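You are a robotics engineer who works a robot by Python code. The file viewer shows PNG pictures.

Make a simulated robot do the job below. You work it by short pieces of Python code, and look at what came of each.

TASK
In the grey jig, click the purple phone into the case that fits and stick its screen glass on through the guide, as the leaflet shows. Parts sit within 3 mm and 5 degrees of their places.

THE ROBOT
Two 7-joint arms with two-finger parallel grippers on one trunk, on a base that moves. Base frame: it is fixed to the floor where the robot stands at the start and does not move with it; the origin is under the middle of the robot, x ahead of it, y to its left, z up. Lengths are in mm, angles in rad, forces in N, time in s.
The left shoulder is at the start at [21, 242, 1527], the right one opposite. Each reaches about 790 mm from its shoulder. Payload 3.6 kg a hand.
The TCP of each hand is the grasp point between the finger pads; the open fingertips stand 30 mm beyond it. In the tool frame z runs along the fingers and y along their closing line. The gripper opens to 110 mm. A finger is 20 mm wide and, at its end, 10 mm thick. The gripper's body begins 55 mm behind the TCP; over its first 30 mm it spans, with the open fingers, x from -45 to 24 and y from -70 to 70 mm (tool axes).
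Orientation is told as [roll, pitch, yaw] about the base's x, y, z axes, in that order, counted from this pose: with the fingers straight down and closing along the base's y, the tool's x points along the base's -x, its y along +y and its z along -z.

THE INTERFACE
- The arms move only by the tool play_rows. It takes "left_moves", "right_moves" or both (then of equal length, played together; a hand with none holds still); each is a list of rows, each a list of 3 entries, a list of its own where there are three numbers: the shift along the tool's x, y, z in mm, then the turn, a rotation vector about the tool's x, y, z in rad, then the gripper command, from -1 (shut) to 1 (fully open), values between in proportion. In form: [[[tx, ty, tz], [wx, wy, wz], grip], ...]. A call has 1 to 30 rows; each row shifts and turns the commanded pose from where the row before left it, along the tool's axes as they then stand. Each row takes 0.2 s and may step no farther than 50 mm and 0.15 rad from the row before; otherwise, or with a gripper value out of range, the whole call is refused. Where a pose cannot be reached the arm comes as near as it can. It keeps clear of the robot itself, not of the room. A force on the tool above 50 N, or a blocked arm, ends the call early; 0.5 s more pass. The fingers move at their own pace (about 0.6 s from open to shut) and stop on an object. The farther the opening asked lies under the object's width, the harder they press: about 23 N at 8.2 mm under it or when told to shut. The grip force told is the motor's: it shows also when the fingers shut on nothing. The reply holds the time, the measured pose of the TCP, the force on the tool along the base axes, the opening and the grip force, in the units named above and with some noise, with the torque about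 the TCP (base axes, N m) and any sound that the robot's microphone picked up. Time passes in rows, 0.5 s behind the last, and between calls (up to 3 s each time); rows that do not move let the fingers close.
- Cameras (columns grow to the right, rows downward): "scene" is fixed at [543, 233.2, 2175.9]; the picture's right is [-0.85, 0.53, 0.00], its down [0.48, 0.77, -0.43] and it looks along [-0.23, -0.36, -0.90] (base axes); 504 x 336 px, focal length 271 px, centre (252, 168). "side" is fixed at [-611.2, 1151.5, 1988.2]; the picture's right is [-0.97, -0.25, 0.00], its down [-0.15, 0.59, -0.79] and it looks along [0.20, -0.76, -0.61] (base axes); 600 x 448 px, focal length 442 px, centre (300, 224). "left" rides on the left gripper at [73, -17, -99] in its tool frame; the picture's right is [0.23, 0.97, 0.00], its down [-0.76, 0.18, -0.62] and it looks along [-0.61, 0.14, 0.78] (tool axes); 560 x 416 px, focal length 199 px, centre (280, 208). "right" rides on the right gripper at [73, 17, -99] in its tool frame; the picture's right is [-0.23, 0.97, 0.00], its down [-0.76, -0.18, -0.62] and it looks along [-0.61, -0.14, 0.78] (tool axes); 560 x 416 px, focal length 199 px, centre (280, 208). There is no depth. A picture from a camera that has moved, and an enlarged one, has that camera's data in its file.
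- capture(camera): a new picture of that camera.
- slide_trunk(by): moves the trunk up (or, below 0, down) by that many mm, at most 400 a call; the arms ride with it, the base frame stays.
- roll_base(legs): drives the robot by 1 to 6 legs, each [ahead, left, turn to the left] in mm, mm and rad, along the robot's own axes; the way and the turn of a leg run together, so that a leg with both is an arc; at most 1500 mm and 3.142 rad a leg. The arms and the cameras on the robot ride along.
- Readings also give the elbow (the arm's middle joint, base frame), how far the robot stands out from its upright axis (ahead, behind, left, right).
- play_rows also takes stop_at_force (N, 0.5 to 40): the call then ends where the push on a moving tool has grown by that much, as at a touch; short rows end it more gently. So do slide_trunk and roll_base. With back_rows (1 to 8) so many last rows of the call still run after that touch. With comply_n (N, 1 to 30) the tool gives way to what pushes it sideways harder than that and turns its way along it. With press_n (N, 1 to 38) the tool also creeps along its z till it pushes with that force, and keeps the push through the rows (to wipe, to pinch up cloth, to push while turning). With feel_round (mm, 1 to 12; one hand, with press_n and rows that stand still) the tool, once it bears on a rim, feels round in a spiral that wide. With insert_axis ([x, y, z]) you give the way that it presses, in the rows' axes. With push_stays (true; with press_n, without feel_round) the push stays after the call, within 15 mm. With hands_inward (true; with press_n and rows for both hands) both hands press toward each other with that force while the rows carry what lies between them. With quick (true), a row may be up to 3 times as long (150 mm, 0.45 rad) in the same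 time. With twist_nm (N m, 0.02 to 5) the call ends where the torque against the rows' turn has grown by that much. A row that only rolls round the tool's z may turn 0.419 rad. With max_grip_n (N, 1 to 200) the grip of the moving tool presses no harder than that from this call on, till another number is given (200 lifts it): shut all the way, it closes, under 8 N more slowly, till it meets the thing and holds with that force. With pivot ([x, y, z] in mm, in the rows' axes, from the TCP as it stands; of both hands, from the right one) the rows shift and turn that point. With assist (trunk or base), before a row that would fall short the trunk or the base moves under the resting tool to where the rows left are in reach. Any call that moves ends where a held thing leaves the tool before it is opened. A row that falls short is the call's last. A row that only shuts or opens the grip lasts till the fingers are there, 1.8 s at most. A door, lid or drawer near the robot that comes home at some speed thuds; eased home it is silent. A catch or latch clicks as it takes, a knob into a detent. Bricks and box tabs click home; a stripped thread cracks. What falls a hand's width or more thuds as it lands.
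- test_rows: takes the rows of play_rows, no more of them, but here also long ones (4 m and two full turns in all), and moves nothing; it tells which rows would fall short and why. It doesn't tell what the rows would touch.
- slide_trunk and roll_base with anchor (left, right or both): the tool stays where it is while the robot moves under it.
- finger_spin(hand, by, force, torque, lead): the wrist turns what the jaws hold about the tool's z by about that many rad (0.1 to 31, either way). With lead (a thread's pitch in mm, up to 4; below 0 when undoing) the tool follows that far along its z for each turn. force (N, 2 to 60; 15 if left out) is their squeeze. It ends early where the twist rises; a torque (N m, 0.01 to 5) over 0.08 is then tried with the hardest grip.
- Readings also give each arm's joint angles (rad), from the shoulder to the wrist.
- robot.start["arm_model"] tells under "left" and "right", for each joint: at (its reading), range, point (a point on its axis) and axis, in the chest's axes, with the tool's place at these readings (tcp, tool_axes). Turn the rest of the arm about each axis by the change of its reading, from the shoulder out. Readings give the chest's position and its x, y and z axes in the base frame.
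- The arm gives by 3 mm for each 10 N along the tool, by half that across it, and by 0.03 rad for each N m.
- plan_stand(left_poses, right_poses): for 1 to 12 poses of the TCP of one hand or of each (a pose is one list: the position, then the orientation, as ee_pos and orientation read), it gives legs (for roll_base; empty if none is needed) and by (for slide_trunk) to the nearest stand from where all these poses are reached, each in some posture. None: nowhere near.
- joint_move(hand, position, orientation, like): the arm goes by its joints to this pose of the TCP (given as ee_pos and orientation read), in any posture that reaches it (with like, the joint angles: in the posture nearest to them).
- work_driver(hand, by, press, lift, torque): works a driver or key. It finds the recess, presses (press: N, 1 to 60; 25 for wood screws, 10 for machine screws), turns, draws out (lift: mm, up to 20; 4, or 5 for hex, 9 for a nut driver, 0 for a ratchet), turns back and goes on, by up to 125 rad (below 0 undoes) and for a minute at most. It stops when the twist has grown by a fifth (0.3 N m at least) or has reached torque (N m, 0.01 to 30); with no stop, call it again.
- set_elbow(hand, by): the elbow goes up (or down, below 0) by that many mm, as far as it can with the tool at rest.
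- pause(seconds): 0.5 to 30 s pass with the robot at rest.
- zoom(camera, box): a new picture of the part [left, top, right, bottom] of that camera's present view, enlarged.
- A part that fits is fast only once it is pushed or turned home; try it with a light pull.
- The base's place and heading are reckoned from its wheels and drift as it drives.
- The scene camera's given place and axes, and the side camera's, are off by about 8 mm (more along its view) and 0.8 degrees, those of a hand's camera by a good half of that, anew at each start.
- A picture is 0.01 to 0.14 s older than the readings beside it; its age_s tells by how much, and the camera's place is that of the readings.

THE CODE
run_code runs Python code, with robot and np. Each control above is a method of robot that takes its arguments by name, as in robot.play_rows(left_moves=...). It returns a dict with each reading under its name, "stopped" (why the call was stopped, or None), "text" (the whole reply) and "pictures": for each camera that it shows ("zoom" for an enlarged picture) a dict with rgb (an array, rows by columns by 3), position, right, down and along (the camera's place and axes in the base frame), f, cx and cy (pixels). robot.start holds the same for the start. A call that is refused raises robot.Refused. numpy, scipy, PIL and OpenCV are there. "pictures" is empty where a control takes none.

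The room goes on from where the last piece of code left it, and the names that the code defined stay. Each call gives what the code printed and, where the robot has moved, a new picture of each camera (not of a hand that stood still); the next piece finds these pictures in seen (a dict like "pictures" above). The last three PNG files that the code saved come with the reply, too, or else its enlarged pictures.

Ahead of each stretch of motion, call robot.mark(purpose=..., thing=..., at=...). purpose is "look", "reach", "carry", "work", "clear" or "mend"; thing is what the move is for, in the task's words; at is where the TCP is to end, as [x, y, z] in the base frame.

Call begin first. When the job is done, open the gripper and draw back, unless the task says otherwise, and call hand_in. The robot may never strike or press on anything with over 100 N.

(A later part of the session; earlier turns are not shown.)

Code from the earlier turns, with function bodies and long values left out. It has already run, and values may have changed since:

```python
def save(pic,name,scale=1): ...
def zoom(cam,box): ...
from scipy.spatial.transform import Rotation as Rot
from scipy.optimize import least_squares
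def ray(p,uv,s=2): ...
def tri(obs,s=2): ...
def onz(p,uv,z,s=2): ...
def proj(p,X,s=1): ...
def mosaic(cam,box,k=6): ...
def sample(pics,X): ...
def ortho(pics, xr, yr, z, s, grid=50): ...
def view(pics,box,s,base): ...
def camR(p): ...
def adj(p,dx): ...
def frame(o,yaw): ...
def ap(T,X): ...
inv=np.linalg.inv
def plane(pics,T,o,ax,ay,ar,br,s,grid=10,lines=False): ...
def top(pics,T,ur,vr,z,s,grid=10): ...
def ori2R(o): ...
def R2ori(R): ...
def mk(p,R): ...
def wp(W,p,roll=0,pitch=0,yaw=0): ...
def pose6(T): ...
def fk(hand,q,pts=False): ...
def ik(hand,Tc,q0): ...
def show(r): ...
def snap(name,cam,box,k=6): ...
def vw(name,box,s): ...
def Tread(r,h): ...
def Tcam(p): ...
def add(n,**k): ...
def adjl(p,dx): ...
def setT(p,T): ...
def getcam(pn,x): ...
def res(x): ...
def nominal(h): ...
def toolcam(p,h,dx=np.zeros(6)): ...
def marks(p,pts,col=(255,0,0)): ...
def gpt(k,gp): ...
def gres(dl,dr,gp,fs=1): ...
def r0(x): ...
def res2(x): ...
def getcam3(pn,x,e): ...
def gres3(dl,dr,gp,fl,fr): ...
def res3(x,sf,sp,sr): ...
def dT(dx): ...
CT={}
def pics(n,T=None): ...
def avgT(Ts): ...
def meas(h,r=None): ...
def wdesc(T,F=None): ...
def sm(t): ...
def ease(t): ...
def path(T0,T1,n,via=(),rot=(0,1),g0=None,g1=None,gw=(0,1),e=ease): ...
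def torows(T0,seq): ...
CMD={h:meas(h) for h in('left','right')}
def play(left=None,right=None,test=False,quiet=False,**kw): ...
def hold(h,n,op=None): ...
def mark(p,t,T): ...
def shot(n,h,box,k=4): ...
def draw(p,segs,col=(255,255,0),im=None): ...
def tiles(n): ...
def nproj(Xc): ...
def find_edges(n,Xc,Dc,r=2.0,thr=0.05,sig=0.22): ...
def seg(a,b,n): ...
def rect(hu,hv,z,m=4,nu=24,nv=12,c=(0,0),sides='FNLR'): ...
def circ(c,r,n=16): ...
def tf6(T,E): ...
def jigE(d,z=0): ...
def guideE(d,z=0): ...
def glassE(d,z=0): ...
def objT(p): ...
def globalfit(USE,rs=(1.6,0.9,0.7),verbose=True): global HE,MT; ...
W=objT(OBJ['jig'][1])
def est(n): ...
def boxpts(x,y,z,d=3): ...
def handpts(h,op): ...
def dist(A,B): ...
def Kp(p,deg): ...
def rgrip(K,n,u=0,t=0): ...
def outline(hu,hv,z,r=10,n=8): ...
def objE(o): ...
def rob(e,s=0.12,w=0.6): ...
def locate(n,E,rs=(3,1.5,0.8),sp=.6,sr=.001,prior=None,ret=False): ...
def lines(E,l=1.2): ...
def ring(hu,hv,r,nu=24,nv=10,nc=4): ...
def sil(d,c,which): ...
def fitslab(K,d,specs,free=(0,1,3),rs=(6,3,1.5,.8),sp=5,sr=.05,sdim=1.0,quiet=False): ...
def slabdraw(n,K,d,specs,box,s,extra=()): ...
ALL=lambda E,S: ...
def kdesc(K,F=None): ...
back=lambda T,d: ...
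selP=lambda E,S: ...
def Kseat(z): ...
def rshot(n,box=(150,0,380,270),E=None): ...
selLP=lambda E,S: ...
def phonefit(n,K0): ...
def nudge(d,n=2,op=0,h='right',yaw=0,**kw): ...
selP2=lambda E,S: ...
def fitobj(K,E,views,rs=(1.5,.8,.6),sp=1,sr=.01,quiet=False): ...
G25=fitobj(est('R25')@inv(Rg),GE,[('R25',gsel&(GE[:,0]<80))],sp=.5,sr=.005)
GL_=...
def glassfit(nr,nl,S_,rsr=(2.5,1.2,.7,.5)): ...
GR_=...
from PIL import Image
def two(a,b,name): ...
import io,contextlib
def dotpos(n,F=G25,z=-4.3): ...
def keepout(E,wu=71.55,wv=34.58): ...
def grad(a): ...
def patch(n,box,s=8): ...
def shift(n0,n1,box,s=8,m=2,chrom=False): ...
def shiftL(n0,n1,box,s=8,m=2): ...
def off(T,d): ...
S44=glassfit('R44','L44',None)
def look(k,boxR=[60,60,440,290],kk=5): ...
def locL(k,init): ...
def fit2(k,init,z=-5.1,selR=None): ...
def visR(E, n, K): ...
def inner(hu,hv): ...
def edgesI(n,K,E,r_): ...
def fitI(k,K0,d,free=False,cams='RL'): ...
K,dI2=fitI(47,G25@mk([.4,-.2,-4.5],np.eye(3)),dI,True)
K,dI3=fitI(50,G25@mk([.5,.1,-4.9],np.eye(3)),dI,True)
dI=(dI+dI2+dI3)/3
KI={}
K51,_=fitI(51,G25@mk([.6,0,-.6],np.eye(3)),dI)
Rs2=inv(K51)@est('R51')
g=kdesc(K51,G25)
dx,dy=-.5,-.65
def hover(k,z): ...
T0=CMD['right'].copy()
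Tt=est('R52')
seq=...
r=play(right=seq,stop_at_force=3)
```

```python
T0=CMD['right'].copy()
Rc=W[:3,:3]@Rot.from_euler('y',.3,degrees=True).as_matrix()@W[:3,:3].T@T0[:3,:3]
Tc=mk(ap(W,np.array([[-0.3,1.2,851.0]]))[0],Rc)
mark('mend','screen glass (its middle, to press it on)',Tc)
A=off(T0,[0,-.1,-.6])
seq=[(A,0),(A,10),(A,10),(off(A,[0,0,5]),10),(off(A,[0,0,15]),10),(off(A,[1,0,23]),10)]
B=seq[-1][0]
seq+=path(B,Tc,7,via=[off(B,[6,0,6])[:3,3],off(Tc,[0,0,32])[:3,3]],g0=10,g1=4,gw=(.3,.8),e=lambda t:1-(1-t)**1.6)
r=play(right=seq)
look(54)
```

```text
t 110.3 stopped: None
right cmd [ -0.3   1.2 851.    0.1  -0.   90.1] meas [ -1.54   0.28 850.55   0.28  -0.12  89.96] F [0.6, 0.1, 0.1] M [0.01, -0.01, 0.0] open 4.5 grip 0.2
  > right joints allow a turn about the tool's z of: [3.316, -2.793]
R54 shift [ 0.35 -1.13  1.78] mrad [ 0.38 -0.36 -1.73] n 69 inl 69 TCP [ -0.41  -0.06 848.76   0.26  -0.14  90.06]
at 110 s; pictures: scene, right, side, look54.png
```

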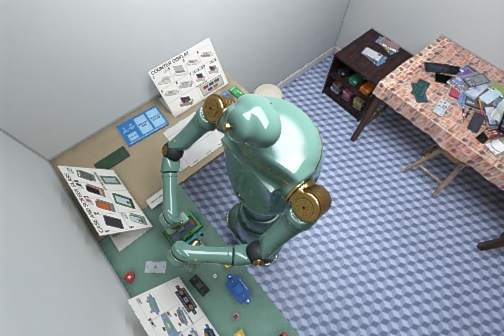

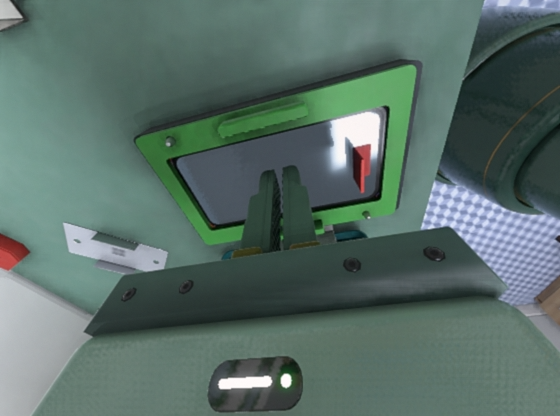

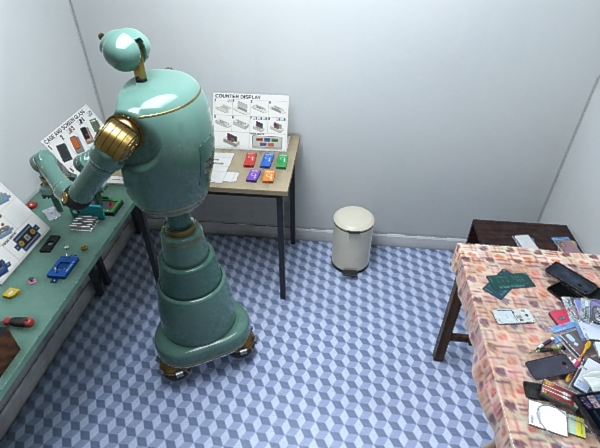

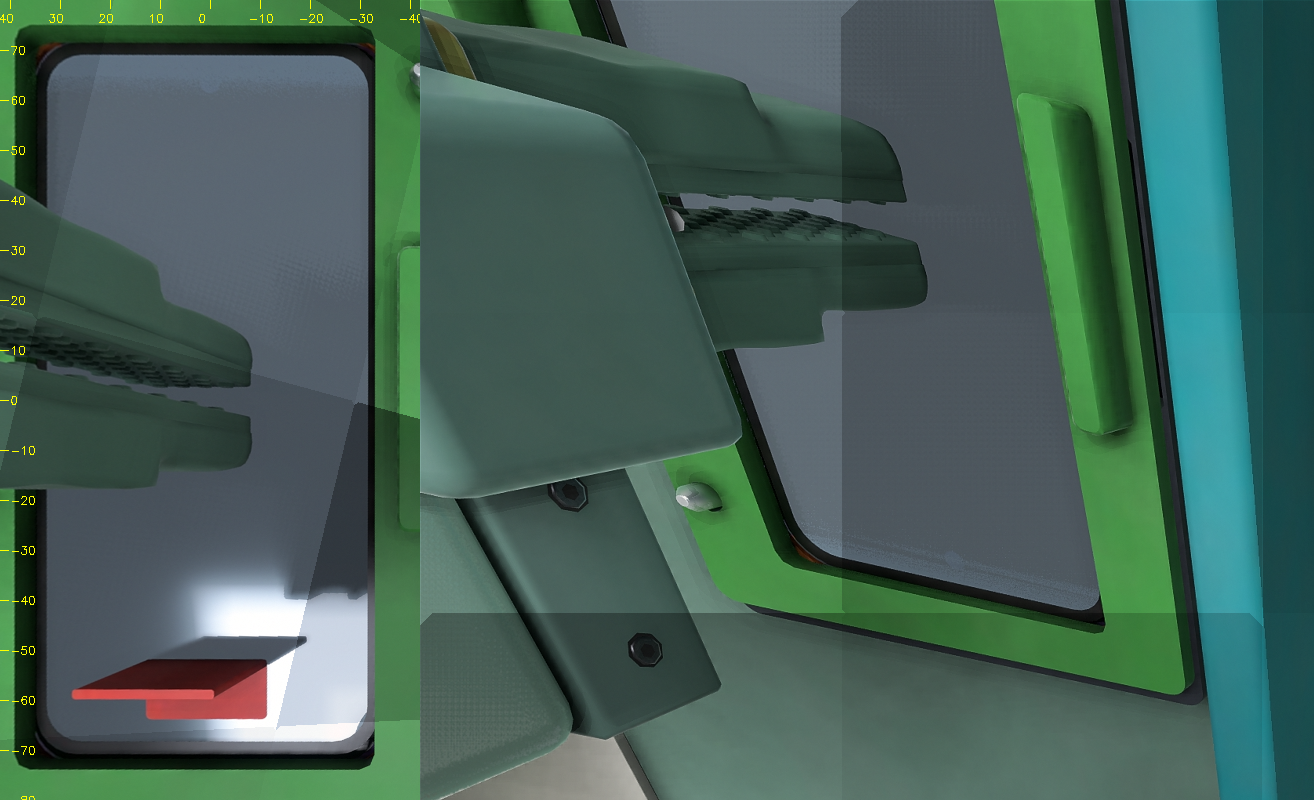

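```python
Tt=est('R54'); mark('work','screen glass (press it on)',off(Tt,[0,0,-.8]))
r=play(right=hold('right',5),press_n=8); print(r.get('right_mean force'))
look(55)
```

```text
t 111.5 stopped: None
right cmd [ -0.3   1.2 851.    0.1  -0.   90.1] meas [ -0.74  -0.   847.79   0.11   0.07  89.95] F [-0.4, -2.3, 9.1] M [-0.1, 0.04, 0.01] open 4.5 grip 0.1
  > right joints allow a turn about the tool's z of: [3.316, -2.793]
[-0.63, -1.89, 7.18]
R55 shift [-0.4  -0.77  0.04] mrad [ 0.52 -0.74 -2.29] n 69 inl 69 TCP [  0.04   0.4  847.74   0.08   0.03  90.08]
at 112 s; pictures: scene, side, look55.png
```

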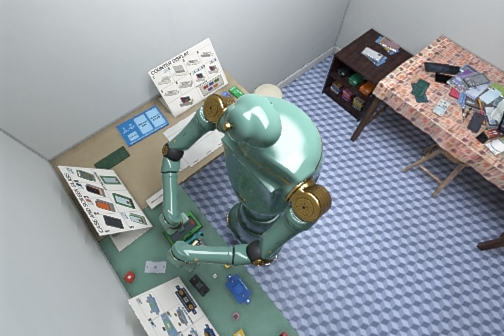

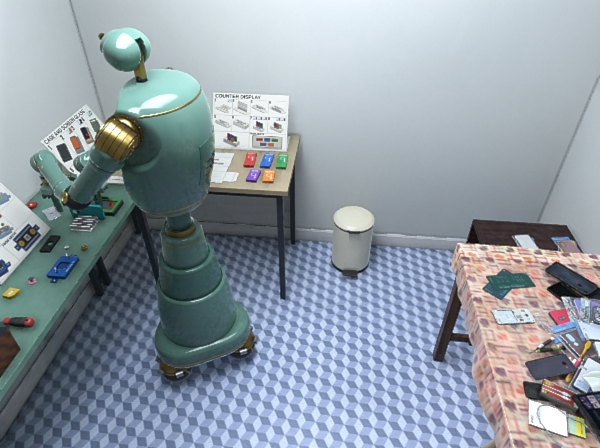

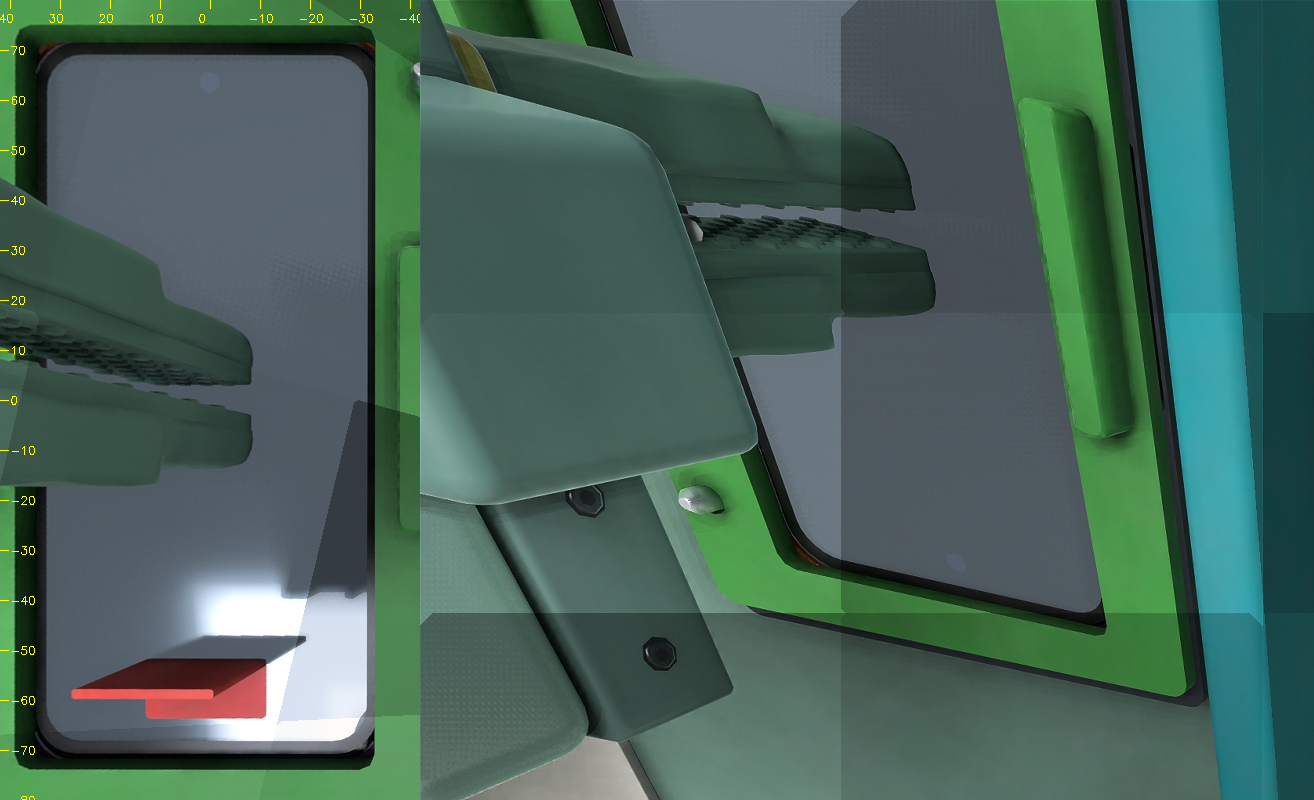

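```python
r=play(right=hold('right',6),press_n=18); print(r.get('right_mean force'))
if 'heard' not in r['text']:
    r=play(right=hold('right',10),press_n=30); print(r.get('right_mean force'))
look(56)
```

```text
t 112.9 stopped: None
right cmd [ -0.3   1.2 851.    0.1  -0.   90.1] meas [ -0.63   0.09 847.66   0.11  -0.05  89.95] F [-2.5, -2.3, 15.8] M [-0.07, 0.06, -0.05] open 4.5 grip 0.1
  > right joints allow a turn about the tool's z of: [3.316, -2.793]
[-2.65, -2.21, 16.41]
t 115.1 stopped: None
right cmd [ -0.3   1.2 851.    0.1  -0.   90.1] meas [ -0.51   0.24 847.44   0.07  -0.03  89.97] F [-4.5, -4.1, 30.0] M [-0.11, 0.13, -0.03] open 4.5 grip 0.0
  > right joints allow a turn about the tool's z of: [3.316, -2.793]
[-5.17, -3.94, 28.82]
R56 shift [-0.39 -0.75  0.03] mrad [ 0.57 -0.71 -2.45] n 69 inl 69 TCP [  0.24   0.63 847.41   0.04  -0.07  90.11]
at 115 s; pictures: scene, side, look56.png
```

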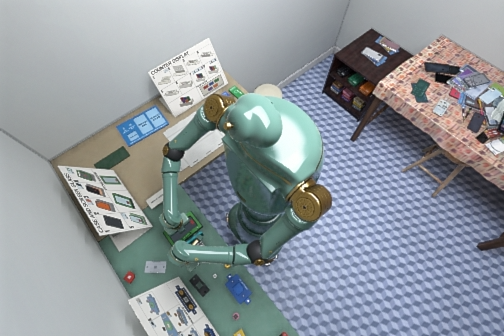

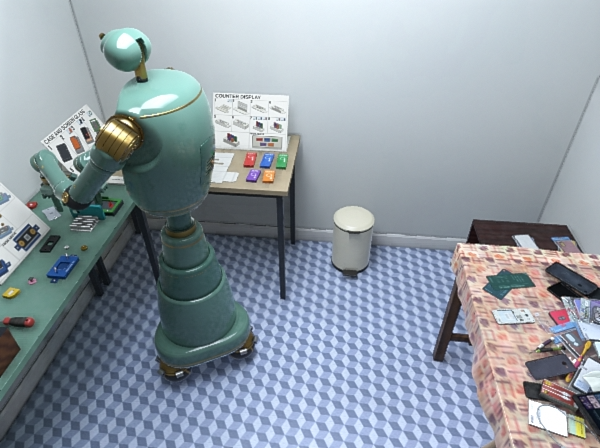

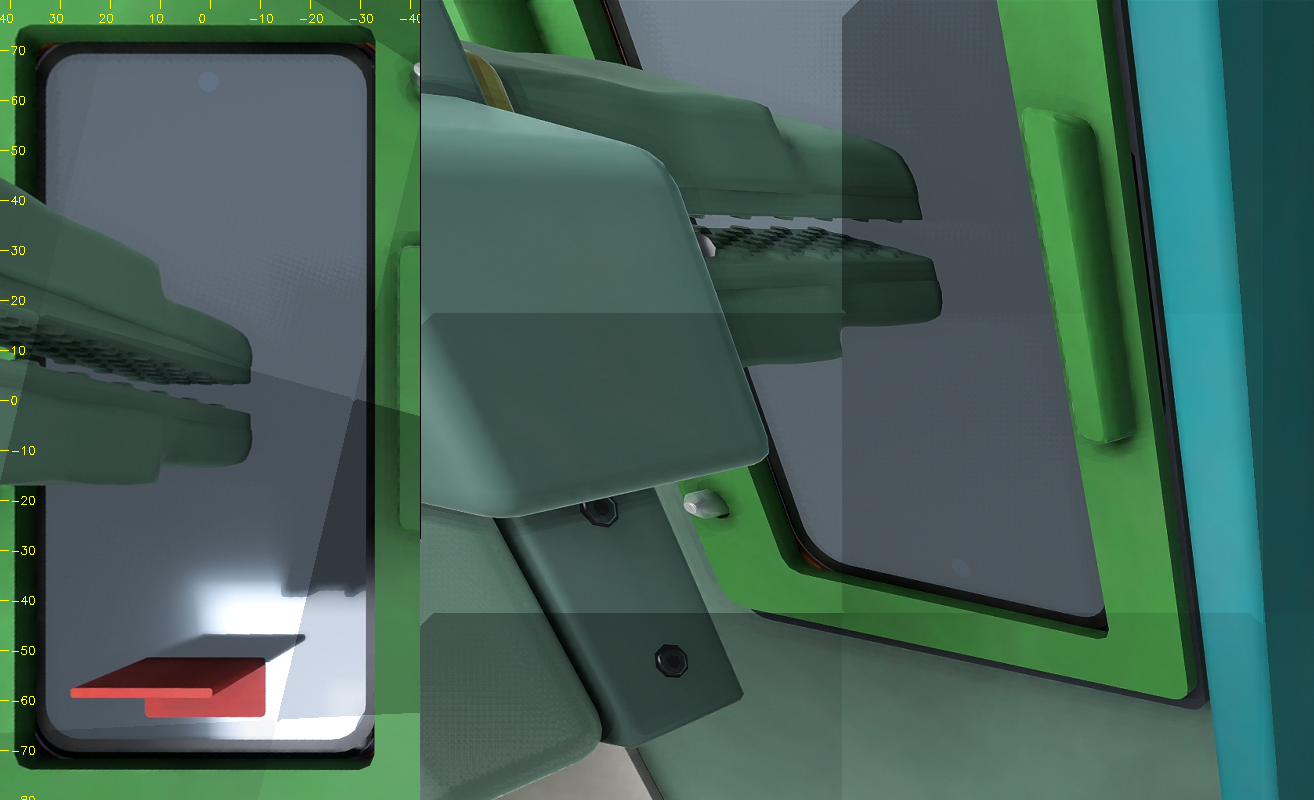

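```python
CMD['right'][2,3]=838.5     # the aim has crept down in the press
T0=CMD['right'].copy()
T1=off(T0,[0,0,40])
mark('clear','screen glass',T1)
seq=[(off(T0,[0,0,z]),g) for z,g in ((4,4),(9,4),(15,4),(24,8),(33,14),(38.5,14),(40,14))]
r=play(right=seq)
look(57,[80,40,420,260],6)
```

```text
t 116.8 stopped: None
right cmd [ -0.3   1.2 878.5   0.1  -0.   90.1] meas [  0.5   -1.12 877.06   0.16   0.04  89.89] F [0.3, -0.2, 0.2] M [0.0, 0.0, -0.03] open 14.1 grip 0.1
  > right joints allow a turn about the tool's z of: [3.142, -2.793]
R57 shift [-0.2   0.17  1.  ] mrad [ 0.53 -0.17 -1.82] n 67 inl 64 TCP [  0.33  -0.92 876.06   0.13   0.03  90.  ]
at 117 s; pictures: scene, right, side, look57.png
```

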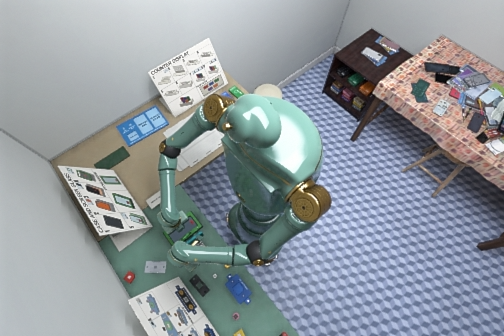

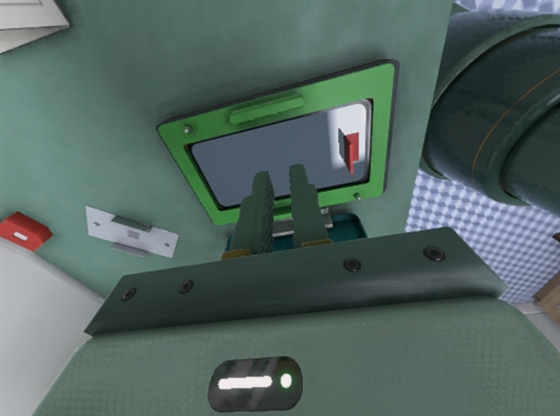

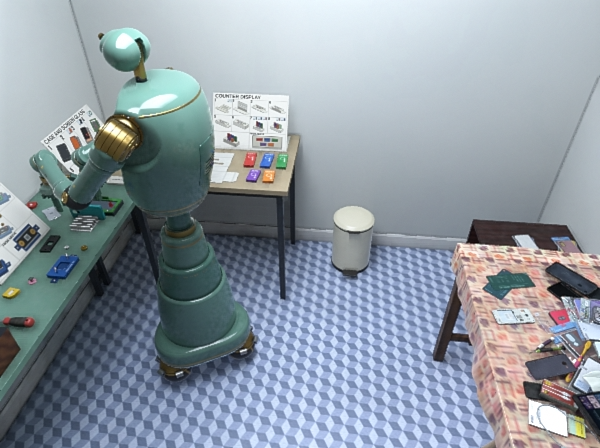

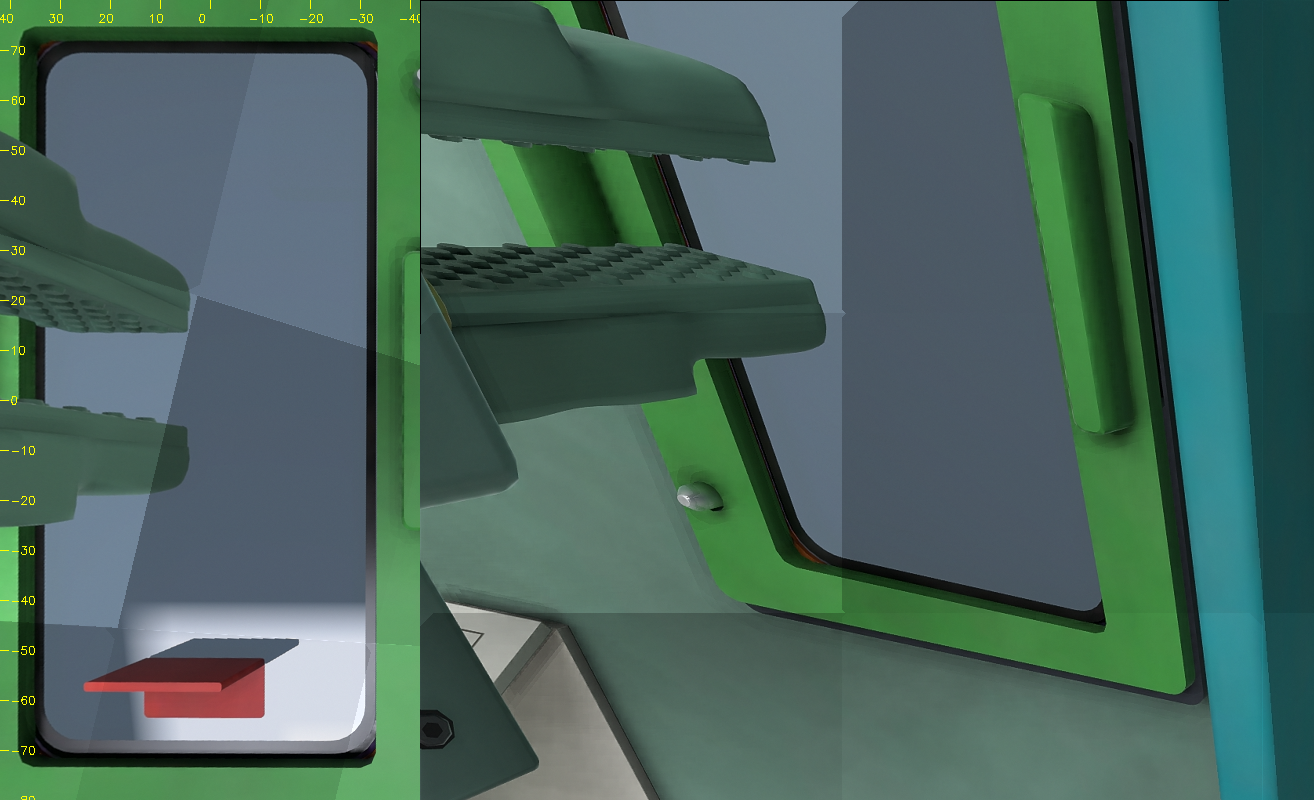

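```python
locL(57,'L53'); K57,_=fitI(57,G25@mk([.5,.2,-4.45],np.eye(3)),dI)
T0=CMD['right'].copy()
T1=mk(ap(W,np.array([[-60,-50,985.]]))[0],T0[:3,:3])
seq=path(T0,T1,8,via=[off(T0,[0,0,70])[:3,3]],g0=14,g1=90,gw=(.2,.9))
play(right=seq,test=True)
mark('clear','screen glass',T1)
r=play(right=seq)
shot('R58','right',[120,60,440,260],5)
Image.fromarray(vw('R58',[120,60,440,260],4)['rgb'].astype(np.uint8)).save('r58.png')
shot('L58','left',[0,0,300,200],4)
Image.fromarray(vw('L58',[0,0,300,200],3.5)['rgb'].astype(np.uint8)).save('l58.png')
z=zoom('scene',[140,185,230,275]); save(z,'s58.png',2)
```

```text
L57 shift [-0.14 -0.07 -0.11] mrad [ 0.04  0.06 -0.2 ] n 34 inl 34 TCP [ 38.85 175.89 953.93  -0.42   0.41   0.09]
57 glass in guide [ 0.53  0.5  -4.41  0.05 -0.04 -0.21] dims [68.39 31.99] sd 0.06 [0.09 0.13] [(67, 67), (14, 14)]
right_moves max step 22.2 0.0
every row is in reach
t 119.0 stopped: None
right cmd [-60.  -50.  985.    0.1  -0.   90.1] meas [-60.55 -51.67 982.73   0.06  -0.06  89.9 ] F [0.2, -0.9, -0.1] M [-0.01, 0.01, 0.0] open 90.3 grip 0.0
  > right joints allow a turn about the tool's z of: [2.793, -3.142]
at 119 s; pictures: scene, right, side, r58.png, l58.png, s58.png
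```

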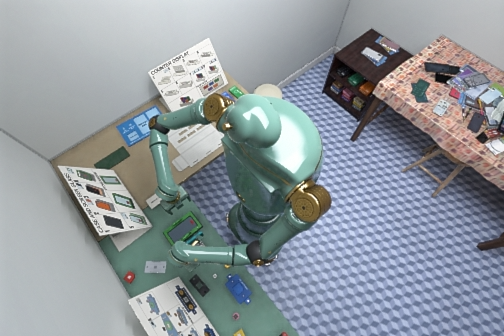

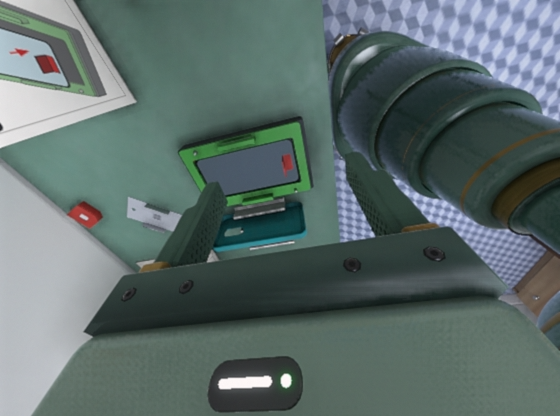

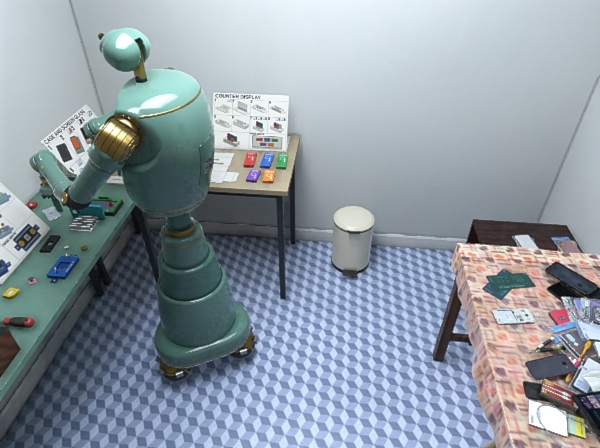

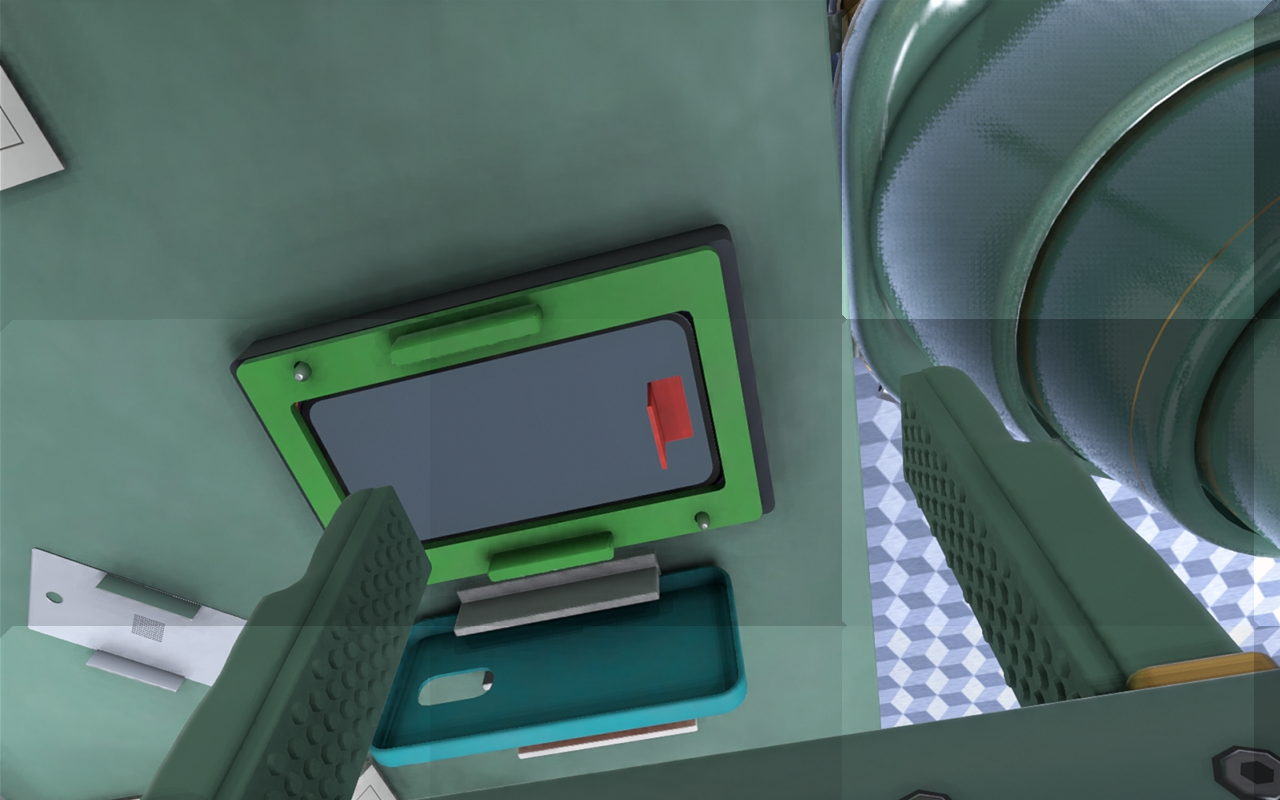

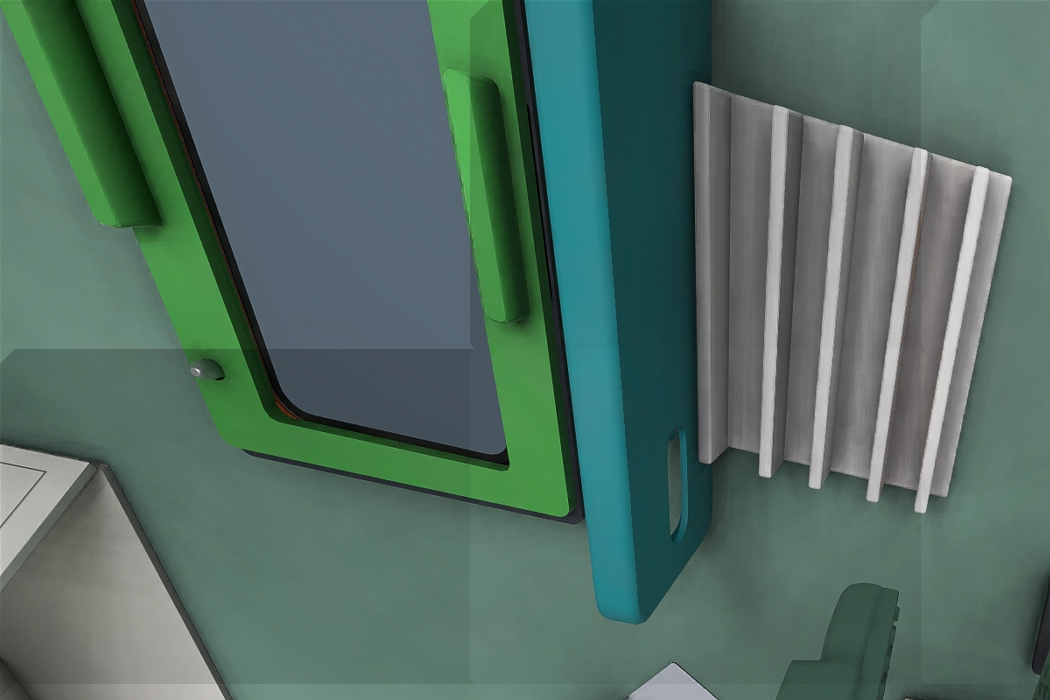

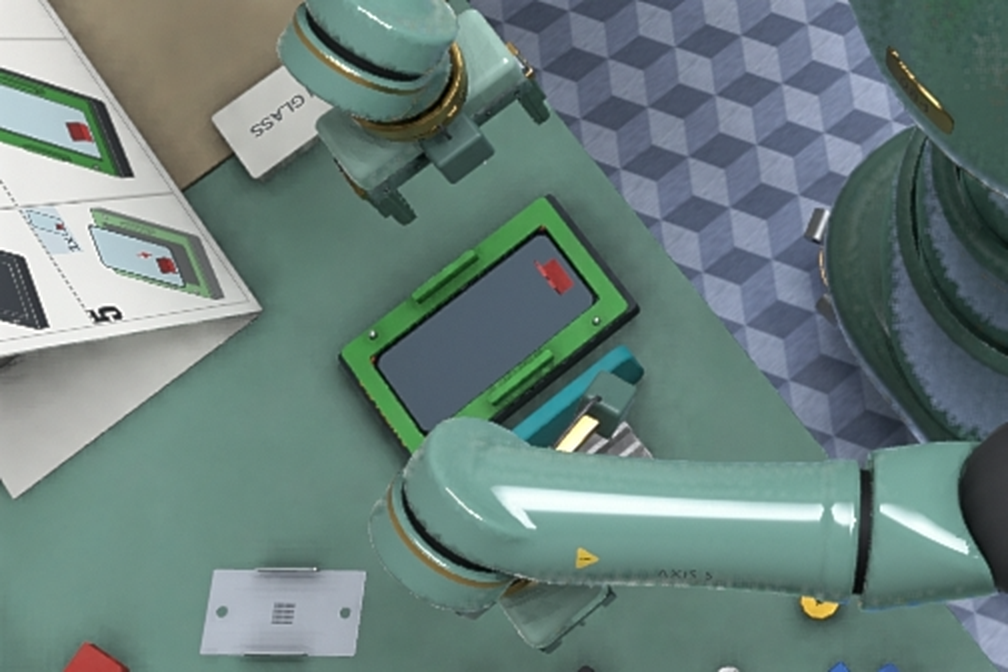

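Request:
hand_in()

```text
Handed in.
```

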